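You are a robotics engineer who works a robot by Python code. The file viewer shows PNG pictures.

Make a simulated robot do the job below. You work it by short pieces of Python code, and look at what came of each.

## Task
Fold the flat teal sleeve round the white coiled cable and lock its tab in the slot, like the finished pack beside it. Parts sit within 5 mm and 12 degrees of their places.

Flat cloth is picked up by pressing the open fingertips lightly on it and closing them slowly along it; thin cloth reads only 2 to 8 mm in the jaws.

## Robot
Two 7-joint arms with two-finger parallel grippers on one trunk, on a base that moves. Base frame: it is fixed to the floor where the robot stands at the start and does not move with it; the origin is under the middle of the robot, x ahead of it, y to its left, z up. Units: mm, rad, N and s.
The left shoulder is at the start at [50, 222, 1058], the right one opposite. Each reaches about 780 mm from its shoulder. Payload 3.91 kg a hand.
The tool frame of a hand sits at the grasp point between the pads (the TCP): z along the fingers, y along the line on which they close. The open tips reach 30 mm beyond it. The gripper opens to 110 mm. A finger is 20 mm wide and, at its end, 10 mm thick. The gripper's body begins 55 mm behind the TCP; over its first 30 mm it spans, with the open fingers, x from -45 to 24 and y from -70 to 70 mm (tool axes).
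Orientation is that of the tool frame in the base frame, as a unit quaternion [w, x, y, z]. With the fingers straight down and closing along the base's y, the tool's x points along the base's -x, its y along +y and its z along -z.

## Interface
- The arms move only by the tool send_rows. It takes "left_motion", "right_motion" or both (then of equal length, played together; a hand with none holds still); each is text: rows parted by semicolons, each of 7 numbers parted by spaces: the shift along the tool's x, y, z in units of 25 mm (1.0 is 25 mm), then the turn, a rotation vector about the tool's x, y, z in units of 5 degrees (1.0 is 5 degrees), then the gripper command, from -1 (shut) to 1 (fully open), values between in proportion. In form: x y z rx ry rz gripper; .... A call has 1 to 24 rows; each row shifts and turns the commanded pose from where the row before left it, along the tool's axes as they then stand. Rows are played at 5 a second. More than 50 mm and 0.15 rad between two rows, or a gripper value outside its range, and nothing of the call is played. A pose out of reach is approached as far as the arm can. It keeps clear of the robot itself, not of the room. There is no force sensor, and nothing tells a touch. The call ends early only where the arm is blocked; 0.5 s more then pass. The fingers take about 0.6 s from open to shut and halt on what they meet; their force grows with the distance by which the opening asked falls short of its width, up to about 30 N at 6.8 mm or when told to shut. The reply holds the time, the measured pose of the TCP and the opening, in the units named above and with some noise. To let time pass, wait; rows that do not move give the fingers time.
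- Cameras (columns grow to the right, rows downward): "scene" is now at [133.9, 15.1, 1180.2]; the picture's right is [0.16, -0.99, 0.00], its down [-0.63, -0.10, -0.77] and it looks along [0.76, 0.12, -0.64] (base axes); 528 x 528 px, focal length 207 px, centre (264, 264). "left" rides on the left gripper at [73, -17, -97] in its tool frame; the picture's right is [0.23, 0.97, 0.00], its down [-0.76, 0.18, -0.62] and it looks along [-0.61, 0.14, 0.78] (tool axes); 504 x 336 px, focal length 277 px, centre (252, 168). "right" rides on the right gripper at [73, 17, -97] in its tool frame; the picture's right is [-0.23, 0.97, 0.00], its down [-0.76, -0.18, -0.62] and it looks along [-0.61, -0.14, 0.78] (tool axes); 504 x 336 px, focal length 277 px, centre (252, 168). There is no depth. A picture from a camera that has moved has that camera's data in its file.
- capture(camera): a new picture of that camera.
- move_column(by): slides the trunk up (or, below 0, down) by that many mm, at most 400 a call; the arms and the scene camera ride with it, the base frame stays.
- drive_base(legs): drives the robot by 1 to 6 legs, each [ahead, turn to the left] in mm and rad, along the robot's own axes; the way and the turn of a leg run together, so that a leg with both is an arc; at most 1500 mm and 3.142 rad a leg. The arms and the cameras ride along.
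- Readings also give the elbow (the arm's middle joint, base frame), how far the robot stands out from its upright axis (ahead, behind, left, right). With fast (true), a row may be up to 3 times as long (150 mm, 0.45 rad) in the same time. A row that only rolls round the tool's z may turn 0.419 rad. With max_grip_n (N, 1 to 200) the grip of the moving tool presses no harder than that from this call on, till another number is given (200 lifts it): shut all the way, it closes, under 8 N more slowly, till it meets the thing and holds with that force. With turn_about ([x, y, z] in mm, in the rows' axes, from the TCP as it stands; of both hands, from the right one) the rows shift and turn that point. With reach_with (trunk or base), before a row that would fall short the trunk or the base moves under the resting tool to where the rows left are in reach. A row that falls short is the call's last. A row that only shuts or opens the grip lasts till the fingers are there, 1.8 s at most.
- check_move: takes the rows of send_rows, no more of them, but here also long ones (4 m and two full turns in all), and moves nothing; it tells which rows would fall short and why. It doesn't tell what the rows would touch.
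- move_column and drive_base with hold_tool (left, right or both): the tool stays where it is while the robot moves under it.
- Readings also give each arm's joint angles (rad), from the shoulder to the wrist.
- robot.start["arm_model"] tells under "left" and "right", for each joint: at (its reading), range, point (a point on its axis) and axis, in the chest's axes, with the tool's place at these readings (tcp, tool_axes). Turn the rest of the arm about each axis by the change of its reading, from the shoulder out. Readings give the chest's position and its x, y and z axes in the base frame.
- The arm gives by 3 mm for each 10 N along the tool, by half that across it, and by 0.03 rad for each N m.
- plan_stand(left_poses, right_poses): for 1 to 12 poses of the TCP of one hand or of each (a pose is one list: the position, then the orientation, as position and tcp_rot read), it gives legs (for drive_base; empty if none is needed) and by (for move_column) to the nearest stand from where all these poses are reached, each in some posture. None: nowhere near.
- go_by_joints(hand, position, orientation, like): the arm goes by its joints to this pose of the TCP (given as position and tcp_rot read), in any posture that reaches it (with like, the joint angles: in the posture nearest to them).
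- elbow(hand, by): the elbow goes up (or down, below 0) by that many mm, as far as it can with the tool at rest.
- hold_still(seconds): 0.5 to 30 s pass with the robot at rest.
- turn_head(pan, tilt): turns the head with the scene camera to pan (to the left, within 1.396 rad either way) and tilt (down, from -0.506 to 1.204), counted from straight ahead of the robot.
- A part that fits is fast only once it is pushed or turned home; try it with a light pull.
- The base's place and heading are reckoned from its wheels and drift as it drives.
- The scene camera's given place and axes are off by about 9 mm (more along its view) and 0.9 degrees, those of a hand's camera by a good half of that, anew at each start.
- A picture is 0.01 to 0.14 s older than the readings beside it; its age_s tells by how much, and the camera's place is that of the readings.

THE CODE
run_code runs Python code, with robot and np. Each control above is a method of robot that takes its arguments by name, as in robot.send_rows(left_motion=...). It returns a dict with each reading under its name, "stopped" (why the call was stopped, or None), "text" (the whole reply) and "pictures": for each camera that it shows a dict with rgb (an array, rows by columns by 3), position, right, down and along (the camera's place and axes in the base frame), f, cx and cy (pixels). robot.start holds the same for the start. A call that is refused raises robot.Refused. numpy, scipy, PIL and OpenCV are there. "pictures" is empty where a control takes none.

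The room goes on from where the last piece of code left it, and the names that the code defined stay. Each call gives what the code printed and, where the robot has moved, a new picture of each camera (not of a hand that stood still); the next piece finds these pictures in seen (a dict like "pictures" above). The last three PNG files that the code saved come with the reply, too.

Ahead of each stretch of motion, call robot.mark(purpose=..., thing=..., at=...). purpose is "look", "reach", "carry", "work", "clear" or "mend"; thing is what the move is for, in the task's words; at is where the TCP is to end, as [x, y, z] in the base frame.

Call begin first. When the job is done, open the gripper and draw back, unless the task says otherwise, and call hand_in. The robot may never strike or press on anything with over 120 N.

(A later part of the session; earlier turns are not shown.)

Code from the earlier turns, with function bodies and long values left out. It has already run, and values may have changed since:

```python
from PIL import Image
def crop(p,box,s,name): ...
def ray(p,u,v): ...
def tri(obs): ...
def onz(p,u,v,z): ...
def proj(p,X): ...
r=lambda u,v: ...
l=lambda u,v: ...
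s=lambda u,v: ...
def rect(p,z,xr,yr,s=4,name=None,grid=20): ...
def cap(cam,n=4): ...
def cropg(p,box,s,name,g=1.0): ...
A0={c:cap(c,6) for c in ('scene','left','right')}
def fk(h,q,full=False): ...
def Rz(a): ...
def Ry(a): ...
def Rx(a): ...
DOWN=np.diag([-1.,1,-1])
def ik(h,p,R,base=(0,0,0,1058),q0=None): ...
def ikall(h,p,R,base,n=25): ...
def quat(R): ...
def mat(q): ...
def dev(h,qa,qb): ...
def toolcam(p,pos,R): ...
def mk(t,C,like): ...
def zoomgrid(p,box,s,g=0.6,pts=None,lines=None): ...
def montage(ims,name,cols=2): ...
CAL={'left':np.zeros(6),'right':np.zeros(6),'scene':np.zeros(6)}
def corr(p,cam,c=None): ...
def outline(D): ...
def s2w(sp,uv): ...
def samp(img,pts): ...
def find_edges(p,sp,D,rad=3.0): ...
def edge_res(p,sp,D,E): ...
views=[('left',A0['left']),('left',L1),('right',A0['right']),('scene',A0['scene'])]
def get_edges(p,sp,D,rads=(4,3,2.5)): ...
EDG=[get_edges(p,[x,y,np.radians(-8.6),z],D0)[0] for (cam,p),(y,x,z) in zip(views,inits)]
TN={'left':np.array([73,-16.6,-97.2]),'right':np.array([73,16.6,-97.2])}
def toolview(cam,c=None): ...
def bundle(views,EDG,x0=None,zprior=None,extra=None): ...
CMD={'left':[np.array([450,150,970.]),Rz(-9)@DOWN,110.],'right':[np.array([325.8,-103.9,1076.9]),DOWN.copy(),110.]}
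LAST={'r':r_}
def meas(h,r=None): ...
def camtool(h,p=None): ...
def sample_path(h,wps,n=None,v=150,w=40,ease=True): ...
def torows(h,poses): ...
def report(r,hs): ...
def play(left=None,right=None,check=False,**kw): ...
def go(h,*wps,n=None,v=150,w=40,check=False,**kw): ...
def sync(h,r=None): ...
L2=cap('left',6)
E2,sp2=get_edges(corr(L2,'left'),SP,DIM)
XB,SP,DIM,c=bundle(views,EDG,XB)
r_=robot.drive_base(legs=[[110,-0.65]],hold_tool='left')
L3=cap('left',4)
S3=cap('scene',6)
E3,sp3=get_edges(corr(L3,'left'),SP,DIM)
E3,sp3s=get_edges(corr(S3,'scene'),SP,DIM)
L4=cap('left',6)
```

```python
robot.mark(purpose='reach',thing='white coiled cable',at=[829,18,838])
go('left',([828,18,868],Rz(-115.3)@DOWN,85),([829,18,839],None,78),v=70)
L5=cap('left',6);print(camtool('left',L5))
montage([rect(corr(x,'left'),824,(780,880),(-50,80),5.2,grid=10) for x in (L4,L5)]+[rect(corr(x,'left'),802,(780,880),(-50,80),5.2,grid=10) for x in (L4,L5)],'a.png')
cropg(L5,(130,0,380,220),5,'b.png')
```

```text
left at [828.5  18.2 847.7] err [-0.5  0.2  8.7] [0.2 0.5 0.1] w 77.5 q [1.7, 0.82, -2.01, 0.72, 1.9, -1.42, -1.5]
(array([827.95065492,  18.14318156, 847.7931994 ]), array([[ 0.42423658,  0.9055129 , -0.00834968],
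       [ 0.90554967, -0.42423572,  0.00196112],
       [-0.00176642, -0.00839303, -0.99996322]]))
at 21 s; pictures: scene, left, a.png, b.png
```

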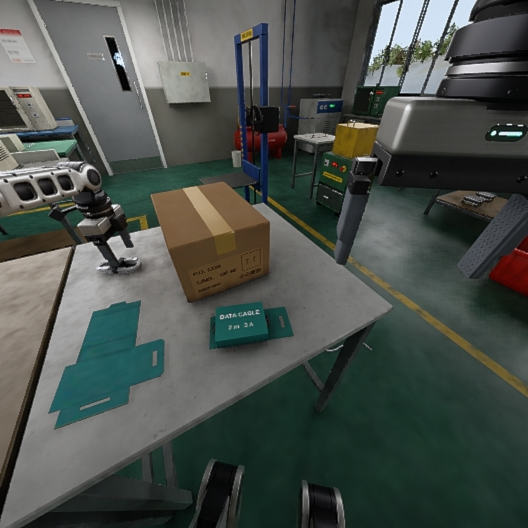

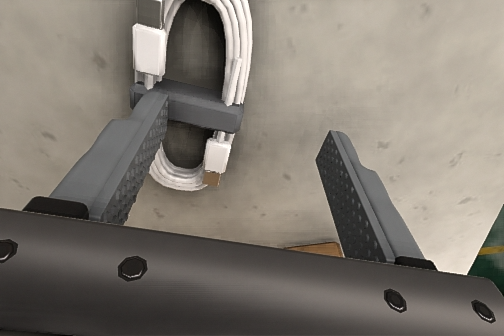

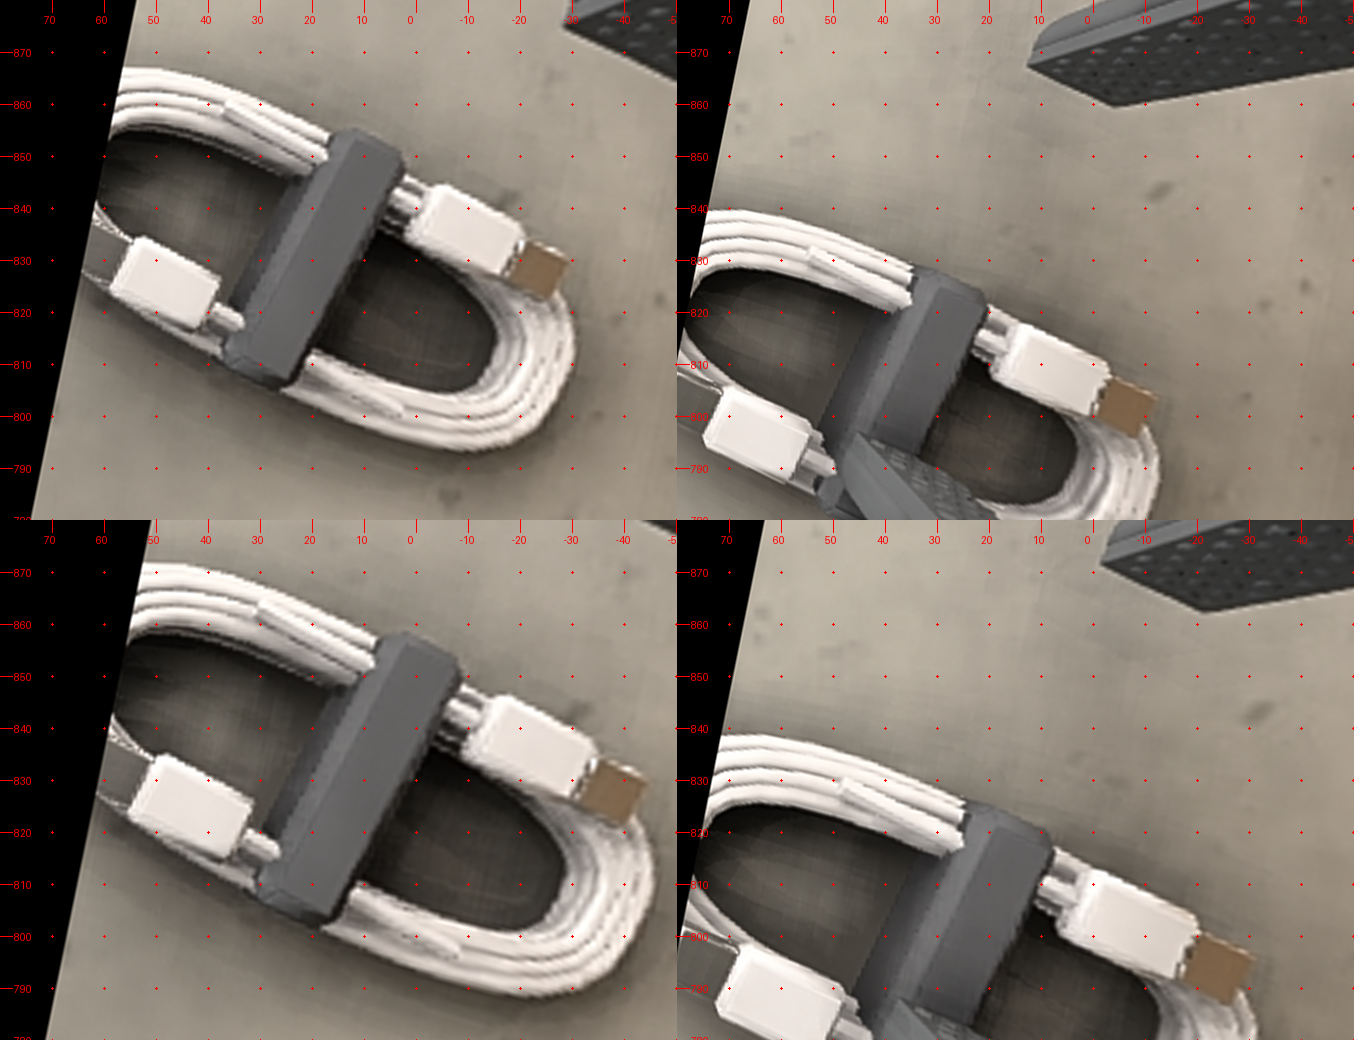

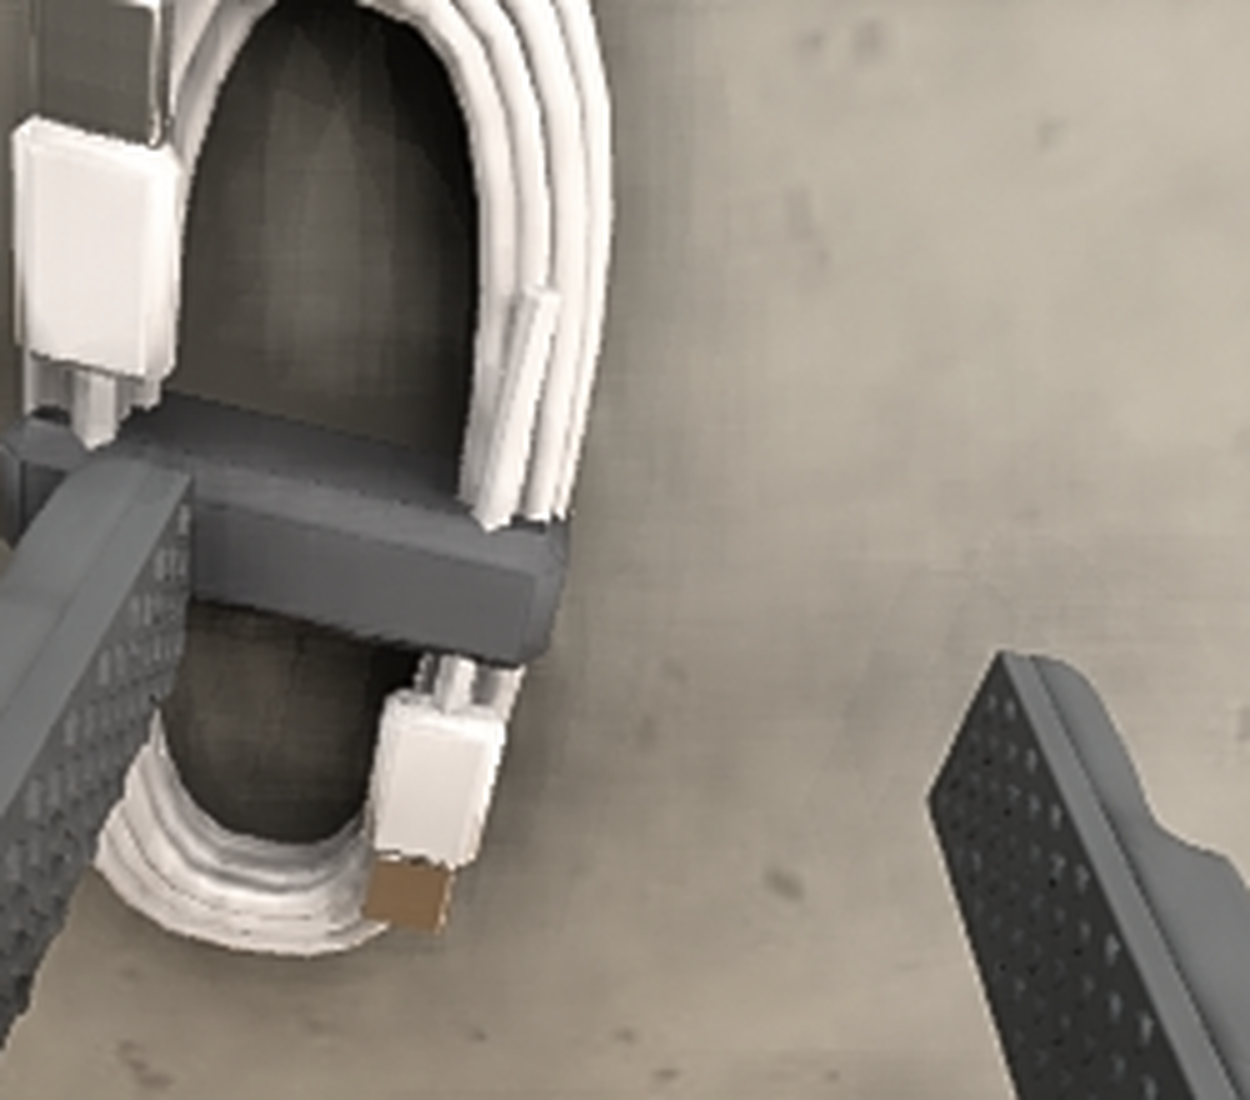

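```python
robot.mark(purpose='mend',thing='white coiled cable',at=[804,36,866])
go('left',([828,18,862],None,85),([805,35,868],None,85),v=70)
L6=cap('left',6);print(camtool('left',L6))
montage([rect(corr(x,'left'),z,(750,860),(-30,100),5.2,grid=10) for z in (820,802) for x in (L5,L6)],'a.png')
```

```text
left at [805.7  34.8 867.1] err [ 0.7 -0.2 -0.9] [ 0.   0.2 -0. ] w 84.6 q [1.83, 0.97, -2.07, 0.99, 1.85, -1.42, -1.38]
(array([804.23599674,  33.74107876, 866.94601273]), array([[ 4.24800172e-01,  9.05285222e-01, -1.86548780e-03],
       [ 9.05286602e-01, -4.24801271e-01, -2.19117023e-04],
       [-9.90824993e-04, -1.59572017e-03, -9.99998236e-01]]))
at 22 s; pictures: scene, left, a.png
```

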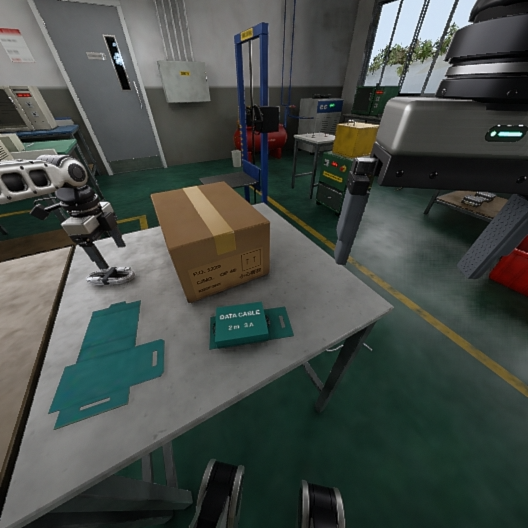

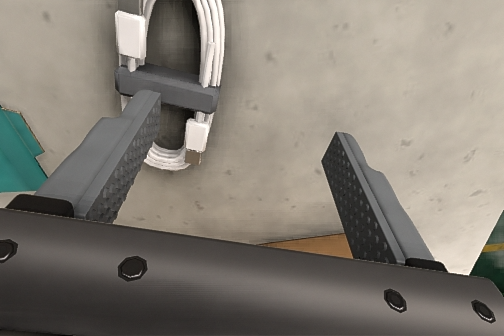

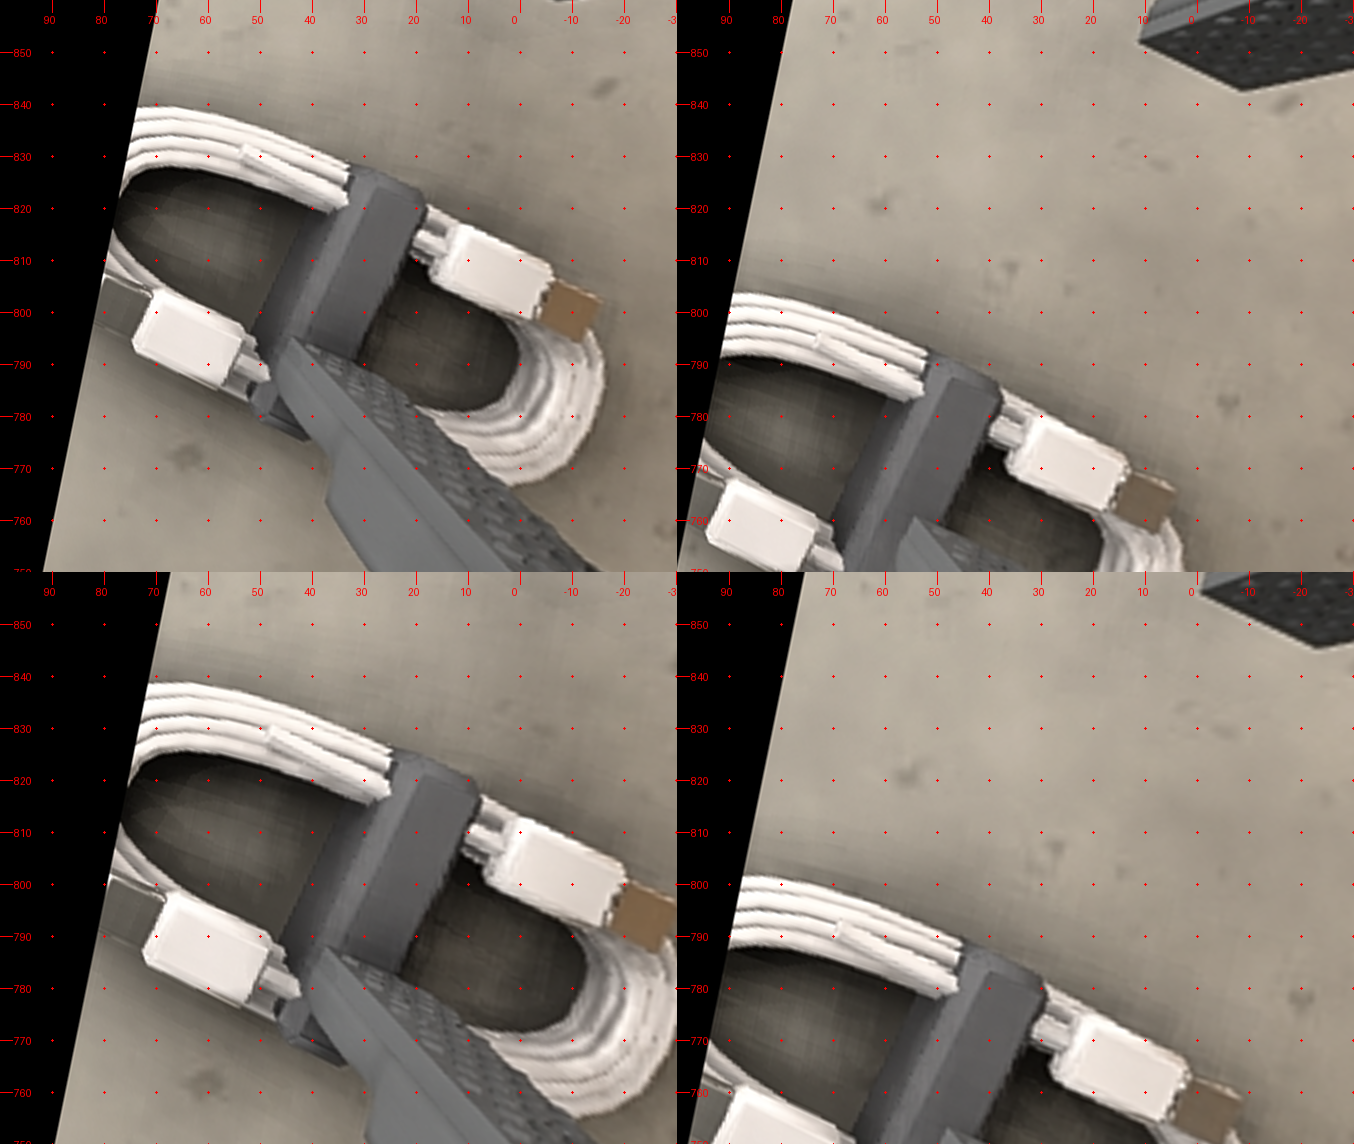

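```python
import time
a=cap('left',2);time.sleep(1.5);b=cap('left',2)
print(np.abs(a['rgb'].astype(float)-b['rgb']).mean(),np.abs(L6['rgb'].astype(float)-b['rgb']).mean())
montage([Image.fromarray(x['rgb']) for x in (L6,b)],'a.png')
```

```text
11.056730678382465 0.6283718348450491
at 22 s; pictures: a.png
```

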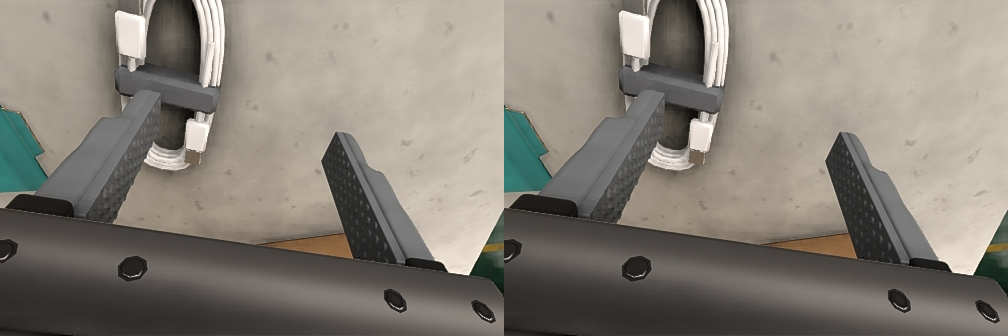

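```python
fr=[robot.capture(camera='left')['pictures']['left'] for _ in range(8)]
print([round(float(np.abs(x['rgb'].astype(float)-L6['rgb']).mean()),1) for x in fr],[x['age_s'] for x in fr])
montage([Image.fromarray(x['rgb']) for x in (a,b)],'a.png')
```

```text
[2.7, 6.3, 3.8, 0.8, 7.1, 6.2, 11.0, 6.6] [0.102, 0.102, 0.102, 0.102, 0.102, 0.102, 0.102, 0.102]
at 22 s; pictures: a.png
```

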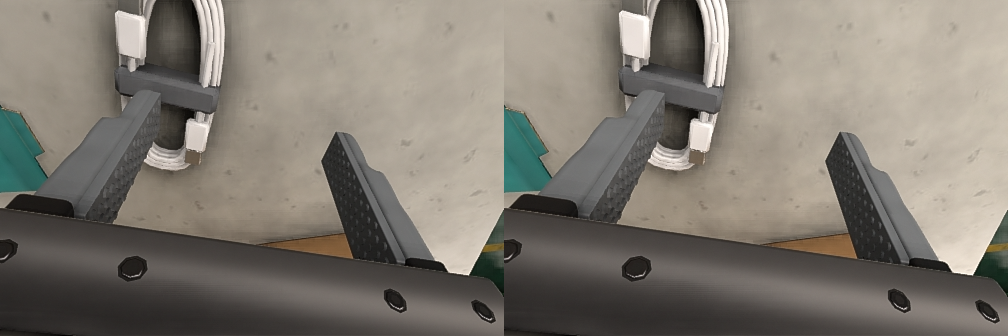

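```python
robot.mark(purpose='mend',thing='white coiled cable',at=[768,55,862])
go('left',([778,51,866],None,98),([768,55.5,861],None,100),v=60)
L7=cap('left',4);print(camtool('left',L7))
montage([rect(corr(x,'left'),z,(720,830),(-10,120),5.2,grid=10) for z in (820,802) for x in (L6,L7)],'a.png')
```

```text
left at [769.1  56.1 859.8] err [ 1.1  0.6 -1.2] [-0.  -0.2  0.1] w 99.9 q [1.89, 1.14, -2.08, 1.27, 1.76, -1.4, -1.26]
(array([768.37310532,  55.9595715 , 860.96038614]), array([[ 4.24683734e-01,  9.05338224e-01,  2.53501402e-03],
       [ 9.05341141e-01, -4.24685080e-01, -7.74524799e-06],
       [ 1.06957056e-03,  2.29834176e-03, -9.99996787e-01]]))
at 24 s; pictures: scene, left, a.png
```

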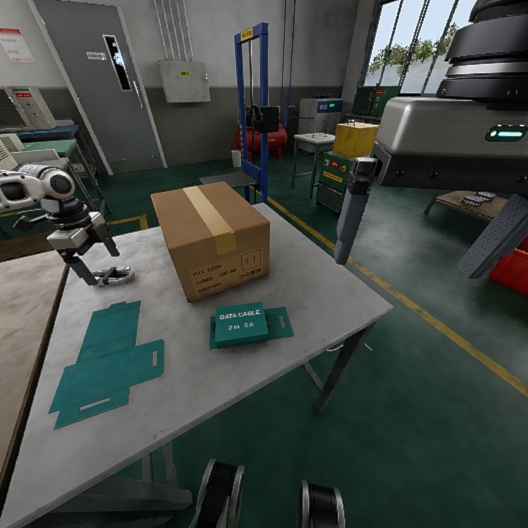

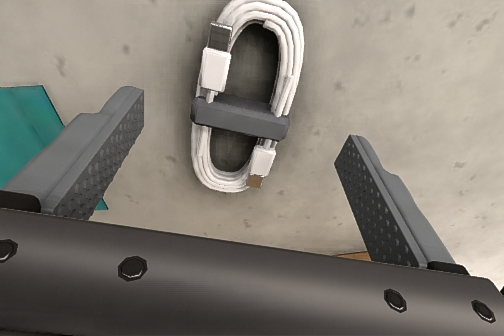

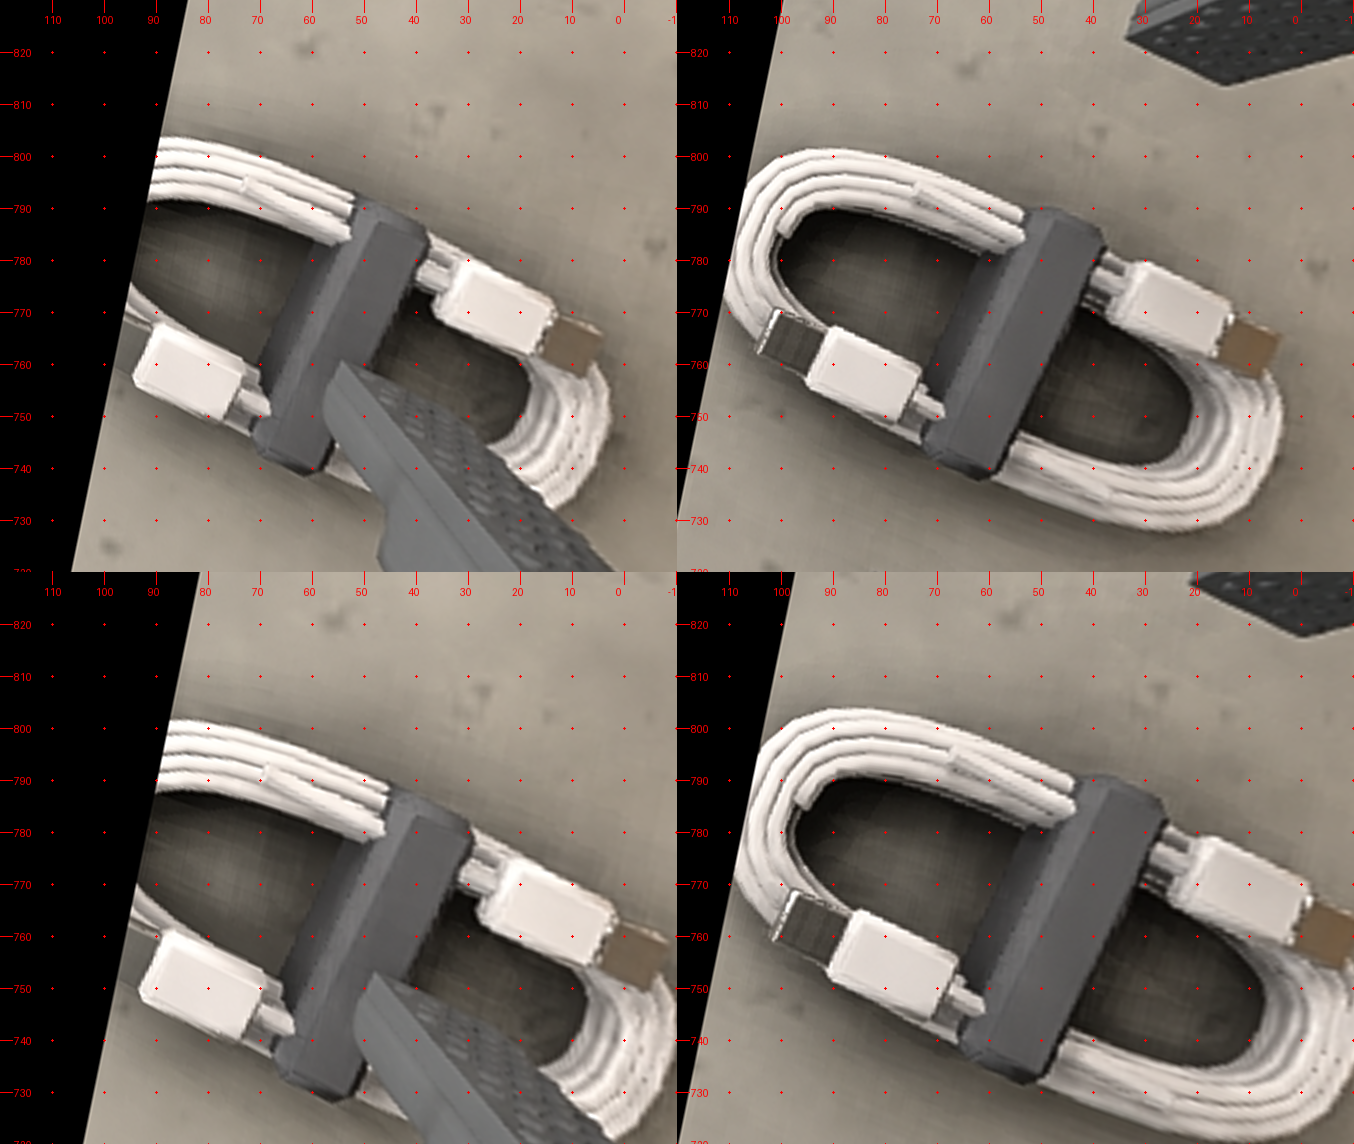

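```python
robot.mark(purpose='reach',thing='white coiled cable',at=[764,55,837])
go('left',([764,55,846],None,88),([764,55,837],None,72),v=60)
L8=cap('left',2)
im=rect(corr(L8,'left'),820,(720,830),(-10,120),5.2,'a.png',grid=10)
```

```text
left at [763.9  55.3 835.3] err [-0.1  0.3 -1.7] [ 0.1  0.1 -0.3] w 72.3 q [1.84, 1.14, -2.08, 1.29, 1.75, -1.35, -1.26]
at 25 s; pictures: scene, left, a.png
```

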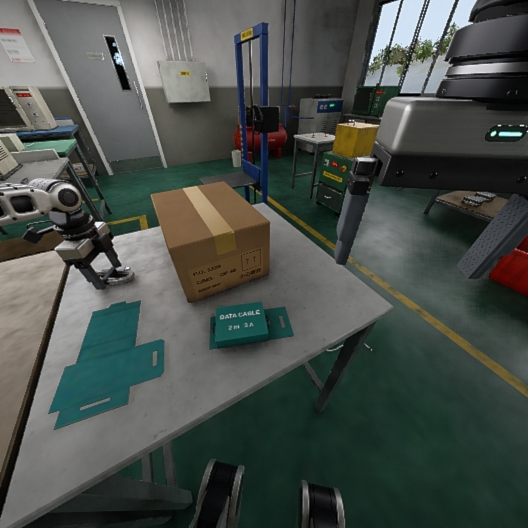

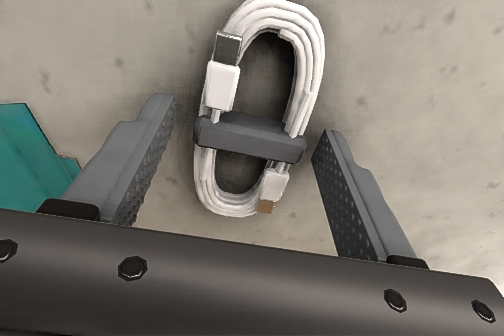

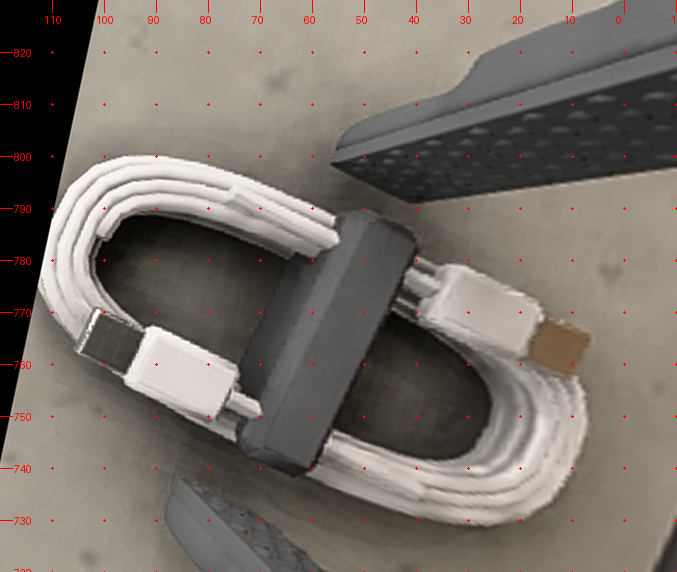

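```python
r_=play(left=[[CMD['left'][0],CMD['left'][1],0.]],max_grip_n=15)
L9=cap('left',3)
if 44<r_['left_gripper_width']<58:
    robot.mark(purpose='carry',thing='white coiled cable',at=[491,67,838])
    go('left',([760,55,862],None,0),([640,62,895],Rz(-104)@DOWN,0),v=110)
    L10=cap('left',3)
    montage([Image.fromarray(x['rgb']) for x in (L9,L10)],'a.png')
```

```text
left at [763.9  55.1 835.6] err [-0.1  0.1 -1.4] [ 0.1 -0.1  0.1] w 53.8 q [1.84, 1.14, -2.08, 1.29, 1.75, -1.35, -1.25]
left at [639.9  60.8 895.3] err [-0.1 -1.2  0.3] [ 0.1 -0.1 -0.2] w 53.7 q [2.08, 1.45, -2.03, 1.93, 1.64, -1.6, -0.7]
at 28 s; pictures: scene, left, a.png
```

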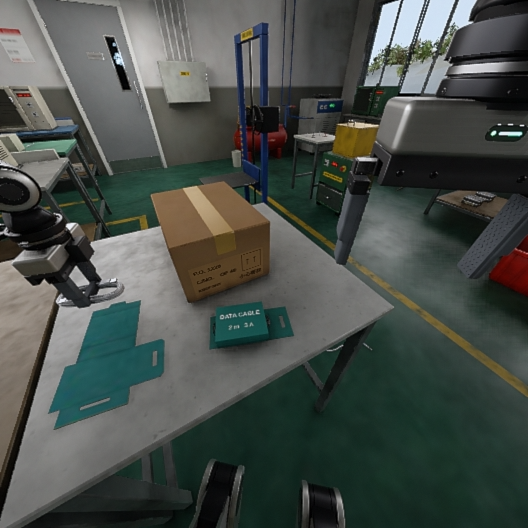

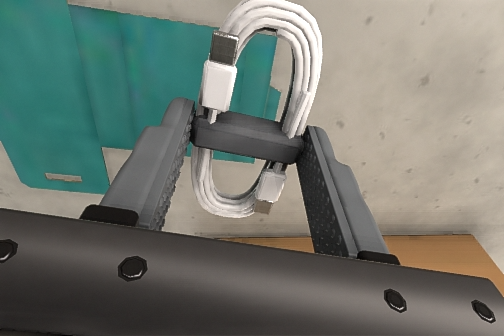

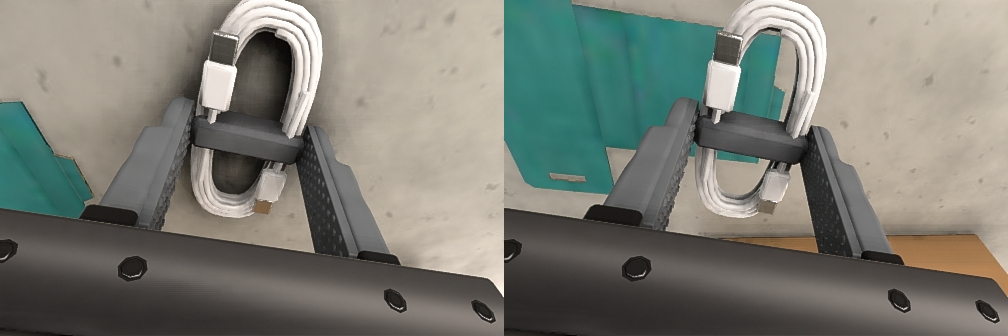

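```python
robot.mark(purpose='carry',thing='white coiled cable',at=[491,67,838])
r_=robot.drive_base(legs=[[-35,0.52]],hold_tool='left');print(r_['text']);LAST['r']=r_
sync('left');sync('right')
L11=cap('left',4);R11=cap('right',4);S11=cap('scene',4)
for cam,p in (('left',L11),('right',R11),('scene',S11)):
    E,sp=get_edges(corr(p,cam),SP,DIM,(6,4,3,2.5));print(cam,len(E),np.round(sp,3))
```

```text
clock: 33.0
left_position: [638.8, 68.5, 894.2]
left_tcp_rot: [-0.001, 0.785, 0.619, -0.002]
left_gripper_width: 53.7
left_joint angles: [1.831, 0.424, -1.943, 1.182, 1.895, -1.428, -0.988]
left_elbow: [431.7, 263.3, 1118.9]
right_position: [380.5, -165.0, 1077.4]
right_tcp_rot: [0.0, 0.065, 0.998, 0.002]
right_gripper_width: 109.9
right_joint angles: [1.838, 0.536, -1.112, 1.923, -1.107, 2.019, -1.59]
right_elbow: [322.0, -416.1, 1132.8]
trunk travel left (down, up): [-297.0, 185.0]
robot x, y, heading: [69.3, -15.5, -0.135]
stands out: [612.0, 293.0, 400.0, 426.0]
chest position: [69.8, -20.5, 1056.4]
chest axes: [[0.9915, -0.1298, -0.0001], [0.1298, 0.9915, 0.0], [0.0001, 0.0, 1.0]]
head pan, tilt: [0.159, 0.691]
left 199 [ 4.51346e+02  7.44640e+01 -1.40000e-01  8.02658e+02]
right 105 [ 4.52261e+02  7.55170e+01 -1.38000e-01  8.03708e+02]
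scene 129 [ 4.54367e+02  7.62590e+01 -1.44000e-01  7.99917e+02]
at 33 s; pictures: scene, right, left
```

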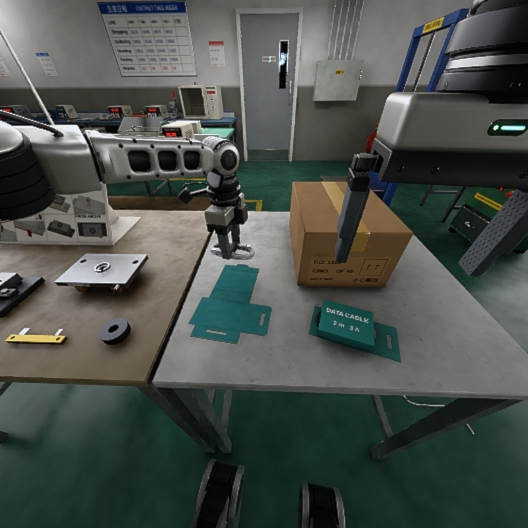

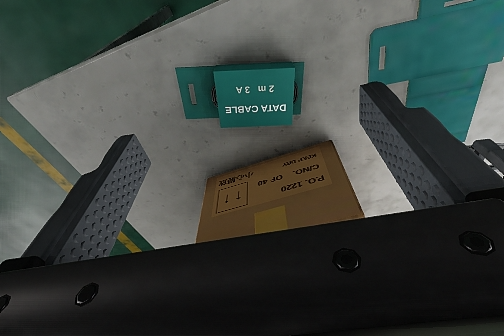

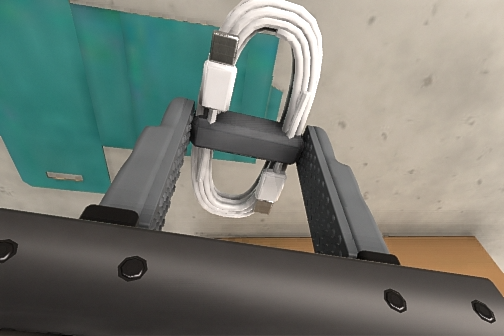

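```python
SP=np.array([451.6,74.8,-0.140,802.5])
def SR(sp=None): return Rz(np.degrees((SP if sp is None else sp)[2]))
def W(u,v,h=0): return s2w(SP,[(u,v,h)])[0]
def toS(X,sp=None):
    sp=SP if sp is None else sp
    return (np.array(X,float)-np.array([sp[0],sp[1],sp[3]]))@SR(sp)
def tcp_for(pt,R,tool): return np.array(pt,float)-R@np.array(tool,float)
BASE=(69.8,-20.5,np.degrees(-0.130),1056.4)
for yaw in (90,75,60,45):
    R=SR()@Rz(yaw)@Ry(-27)@DOWN
    p=tcp_for(W(38,-90,25),R,[10,0,30])
    print(yaw,np.round(R[:,2],2),np.round(toS(p+R@TN['right'])))
    for seed in ([1.84,.54,-1.1,1.6,-1.1,1.5,-2.8],[2.0,.5,-1.9,1.6,-1.1,1.0,-2.8],[1.2,.6,-.6,1.6,-1.5,1.5,-2.8]):
        q,e=ik('right',p,R,BASE,seed);print('  ',np.round(q,2),round(e,1))
    go('right',(p,R,45),n=24,check=True)
```

```text
90 [ 0.06  0.45 -0.89] [  21. -204.  110.]
   [ 1.9   0.3  -2.04  1.93 -1.57  0.66 -2.98] 33.3
   [ 1.9   0.3  -2.04  1.93 -1.57  0.66 -2.98] 33.3
   [ 1.9   0.3  -2.04  1.93 -1.57  0.66 -2.98] 33.3
right hand would fall short: row 20, 21, 22, 23, 24 (row 20: joint 7 at its end (1 is at the shoulder); short by 11.0 mm and 0.07 rad; another posture of the arm reaches the last pose; with reach_with the robot looks for a place from which the rows are in reach)
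75 [ 0.18  0.42 -0.89] [  -8. -196.  110.]
   [ 1.45  0.4  -1.53  1.87 -1.77  1.13 -2.95] 0.0
   [ 1.86  0.32 -1.98  1.87 -1.49  0.73 -2.92] 0.0
   [ 1.32  0.38 -1.39  1.87 -1.84  1.25 -2.98] 0.0
every row is in reach
60 [ 0.28  0.36 -0.89] [ -33. -180.  110.]
   [ 1.45  0.37 -1.54  1.93 -1.93  1.19 -2.58] 0.0
   [ 1.87  0.3  -1.98  1.93 -1.71  0.79 -2.46] 0.0
   [ 1.1   0.3  -1.18  1.93 -2.12  1.5  -2.74] 0.0
every row is in reach
45 [ 0.36  0.27 -0.89] [ -54. -159.  110.]
   [ 1.45  0.33 -1.54  1.96 -2.05  1.3  -2.24] 0.0
   [ 1.85  0.26 -1.94  1.96 -1.86  0.92 -2.07] 0.0
   [ 1.1   0.26 -1.2   1.96 -2.25  1.59 -2.43] 0.0
every row is in reach
at 33 s; pictures: scene
```

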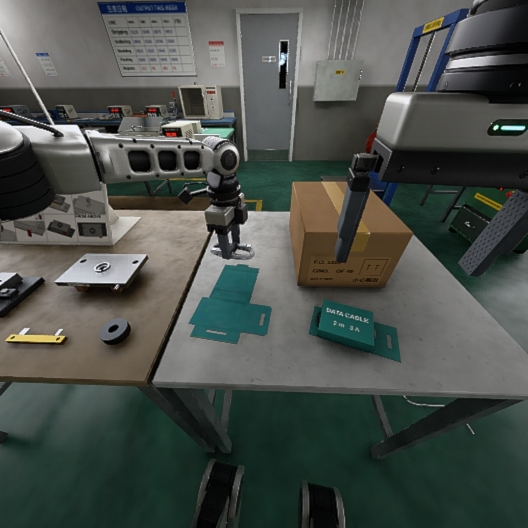

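```python
RH=SR()@Rz(70)@Ry(-27)@DOWN
def rhold(h): return tcp_for(W(50,-91,h),RH,[10,0,30])
RP=SR()@Rz(-90)@DOWN
pl=W(38.2,-1,0);pl[2]=858
robot.mark(purpose='carry',thing='white coiled cable',at=[float(pl[0]),float(pl[1]),837])
a=sample_path('left',[((pl+CMD['left'][0])/2+[0,0,10],None,0),(pl,RP,0)],n=18)
b=sample_path('right',[(rhold(110)+[-15,-20,0],SR()@Rz(52)@Ry(-20)@DOWN,50),(rhold(22),RH,24)],n=18)
play(left=a,right=b,check=True)
r_=play(left=a,right=b)
L12=cap('left',5);R12=cap('right',5)
for cam,p in (('left',L12),('right',R12)):
    E,sp=get_edges(corr(p,cam),SP,DIM,(6,4,3,2.5));print(cam,len(E),np.round(sp,3),camtool(cam,p)[0])
cropg(L12,(0,0,504,260),2.6,'a.png');cropg(R12,(0,0,504,280),2.6,'b.png')
```

```text
every row is in reach
left at [489.5  68.3 858.8] err [ 0.2 -0.2  0.8] [-0.  -0.3  0.2] w 53.7 q [1.92, 0.66, -2.02, 1.94, 1.75, -1.26, -0.39]
right at [486.1 -25.  855. ] err [-0.1  1.4 -0.8] [ 0.2 -0.3 -0.2] w 23.9 q [1.48, 0.39, -1.57, 1.85, -1.79, 1.1, -2.86]
left 227 [ 4.51449e+02  7.65730e+01 -1.40000e-01  8.01737e+02] [488.11873307  68.29022549 856.81391336]
right 239 [ 4.52662e+02  7.51290e+01 -1.44000e-01  8.02777e+02] [485.74726031 -24.69153395 855.45273345]
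at 37 s; pictures: scene, right, left, a.png, b.png
```

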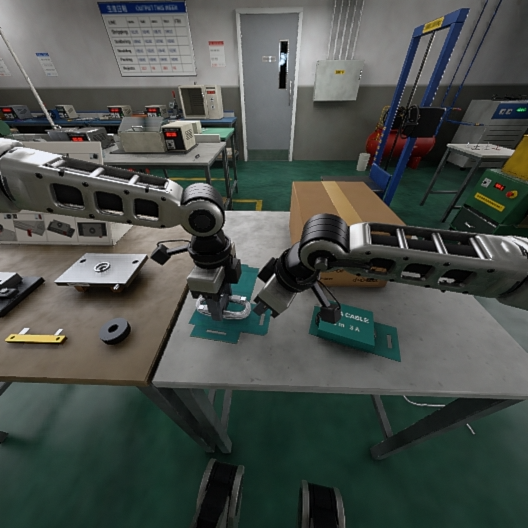

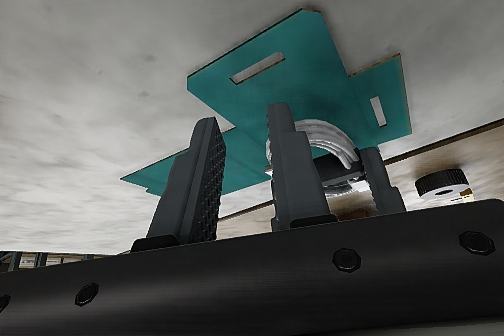

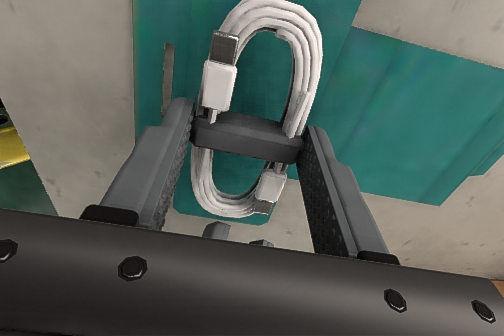

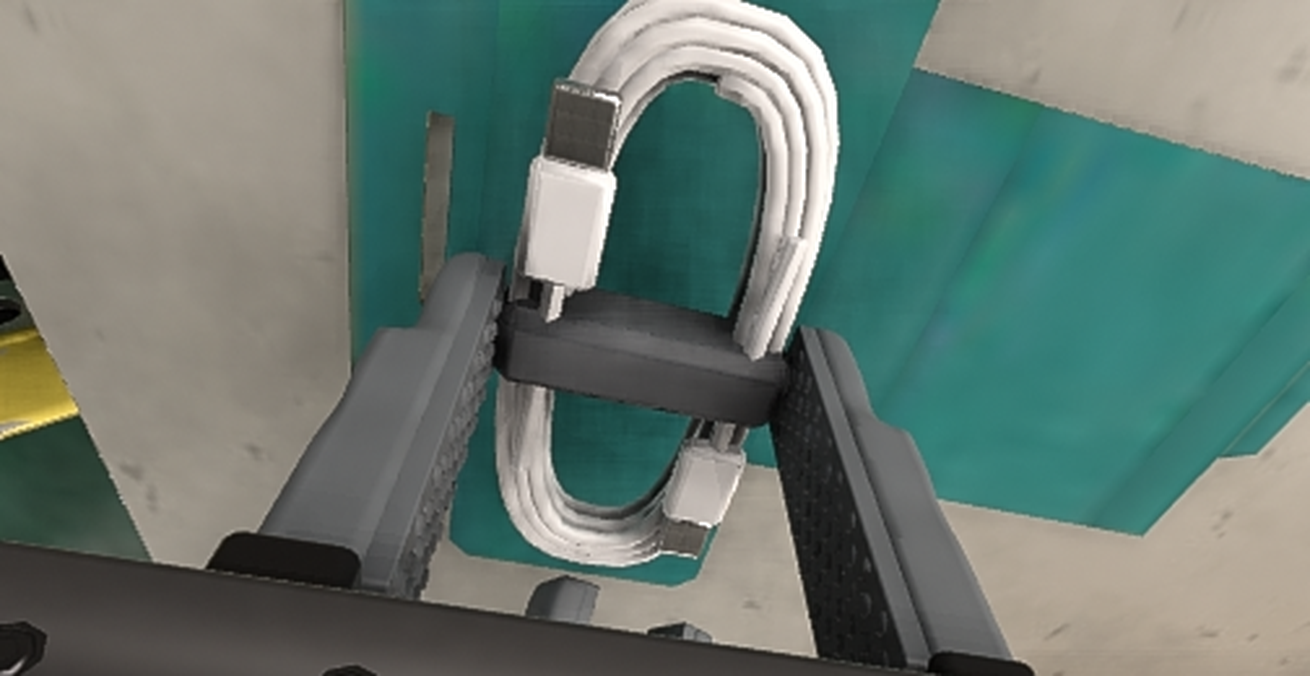

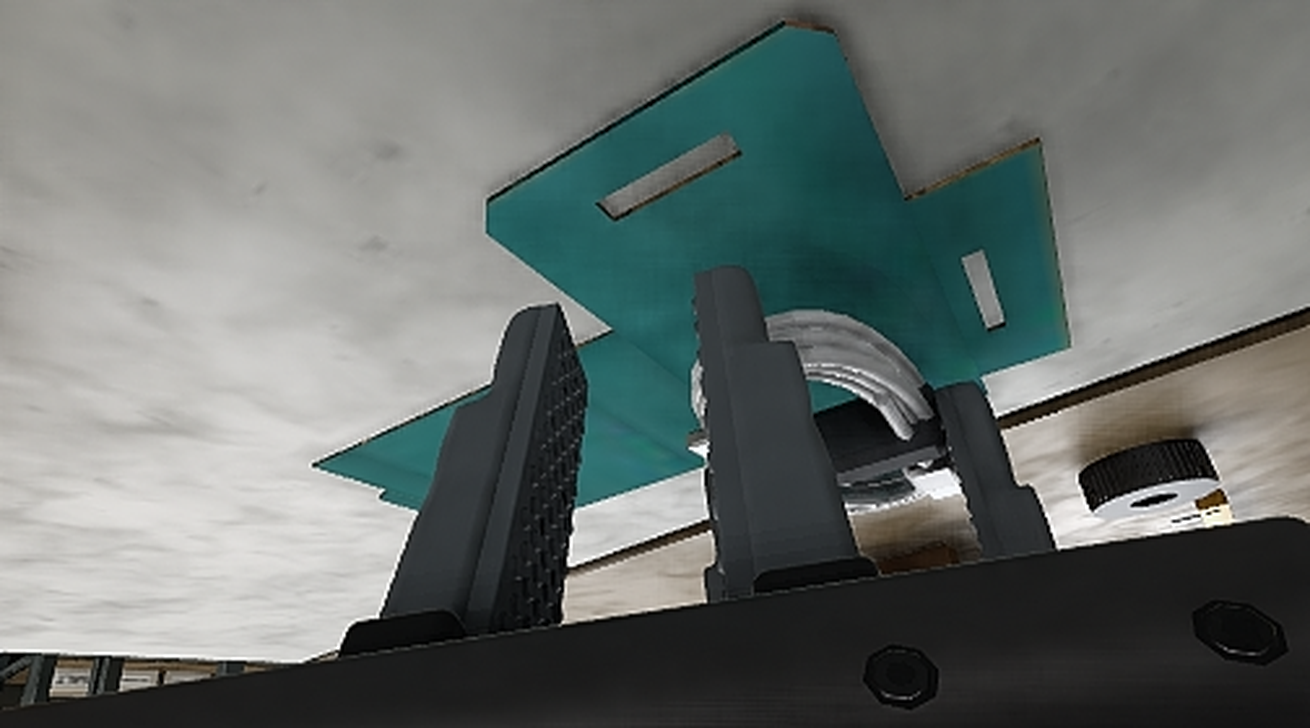

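```python
tv=toolview('left');o,d=ray(tv,244.7,145.5)
for z in (14,15.5,17): print(z,np.round(o+d*(z-o[2])/d[2],1))
pt,Rt=camtool('left',L12);E,spL=get_edges(corr(L12,'left'),SP,DIM,(6,4,3,2.5));print(toS(pt,spL))
montage([zoomgrid(L12,(180,90,320,180),8,1)],'a.png',1)
```

```text
14 [-0.2 -1.5 14. ]
15.5 [-1.2 -1.3 15.5]
17 [-2.2 -1.1 17. ]
[37.46543037 -3.09636468 55.07713965]
at 37 s; pictures: a.png
```

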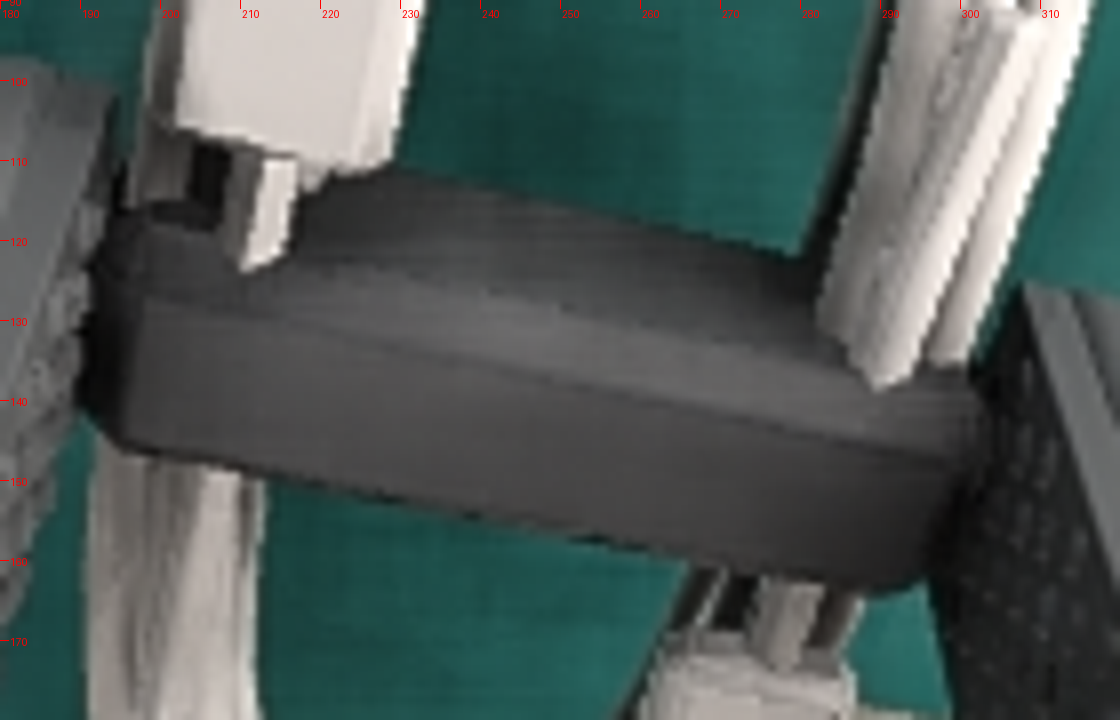

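```python
pl=W(39,2,0);pl[2]=836.3
robot.mark(purpose='carry',thing='white coiled cable',at=[float(x) for x in pl])
a=sample_path('left',[(pl+[0,0,8],RP,0),(pl,RP,0)],n=6)
b=sample_path('right',[(rhold(-1),RH,24)],n=6)
r_=play(left=a,right=b)
L13=cap('left',4);R13=cap('right',4)
for cam,p in (('left',L13),('right',R13)):
    E,sp=get_edges(corr(p,cam),SP,DIM,(4,3,2.5));print(cam,len(E),np.round(sp,3),np.round(camtool(cam,p)[0]-CMD[cam][0],1),toS(camtool(cam,p)[0],sp))
cropg(R13,(100,0,504,260),3,'b.png',0.8)
```

```text
left at [491.7  70.3 836.9] err [ 1.2 -1.   0.6] [-0.  -0.2 -0. ] w 53.7 q [1.88, 0.66, -2.04, 1.94, 1.71, -1.23, -0.38]
right at [484.7 -27.  832.3] err [-1.5 -0.6 -0.5] [ 0.2 -0.3 -0.2] w 23.9 q [1.44, 0.39, -1.6, 1.84, -1.84, 1.07, -2.86]
left 238 [ 4.52022e+02  7.63550e+01 -1.42000e-01  8.02704e+02] [-0.8 -0.1  0.3] [38.02295877  0.2431693  33.88365833]
right 192 [ 4.50799e+02  7.19480e+01 -1.37000e-01  8.03129e+02] [-1.5 -0.2 -0.3] [ 47.08295674 -92.976434    29.3709173 ]
at 38 s; pictures: scene, right, left, b.png
```

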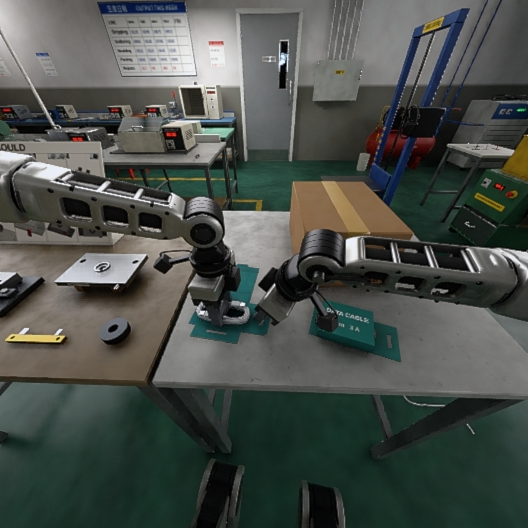

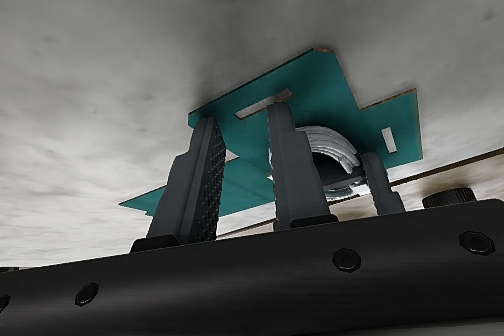

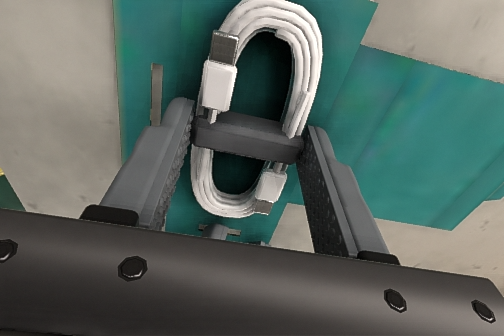

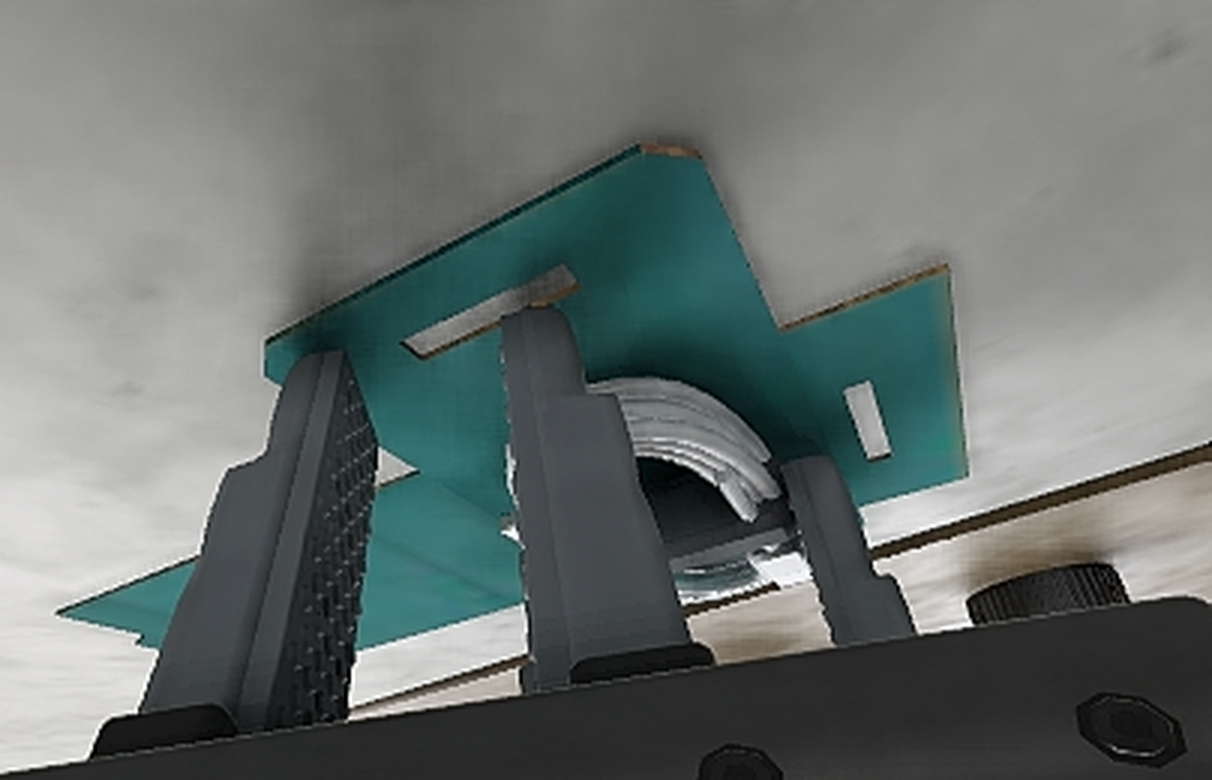

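```python
montage([zoomgrid(L8,(150,80,200,140),9),zoomgrid(L8,(300,115,350,175),9),zoomgrid(L10,(170,85,220,145),9),zoomgrid(L10,(285,115,335,175),9),zoomgrid(R12,(190,105,240,165),9),zoomgrid(R12,(255,90,305,150),9)],'a.png',3)
```

```text
at 38 s; pictures: a.png
```

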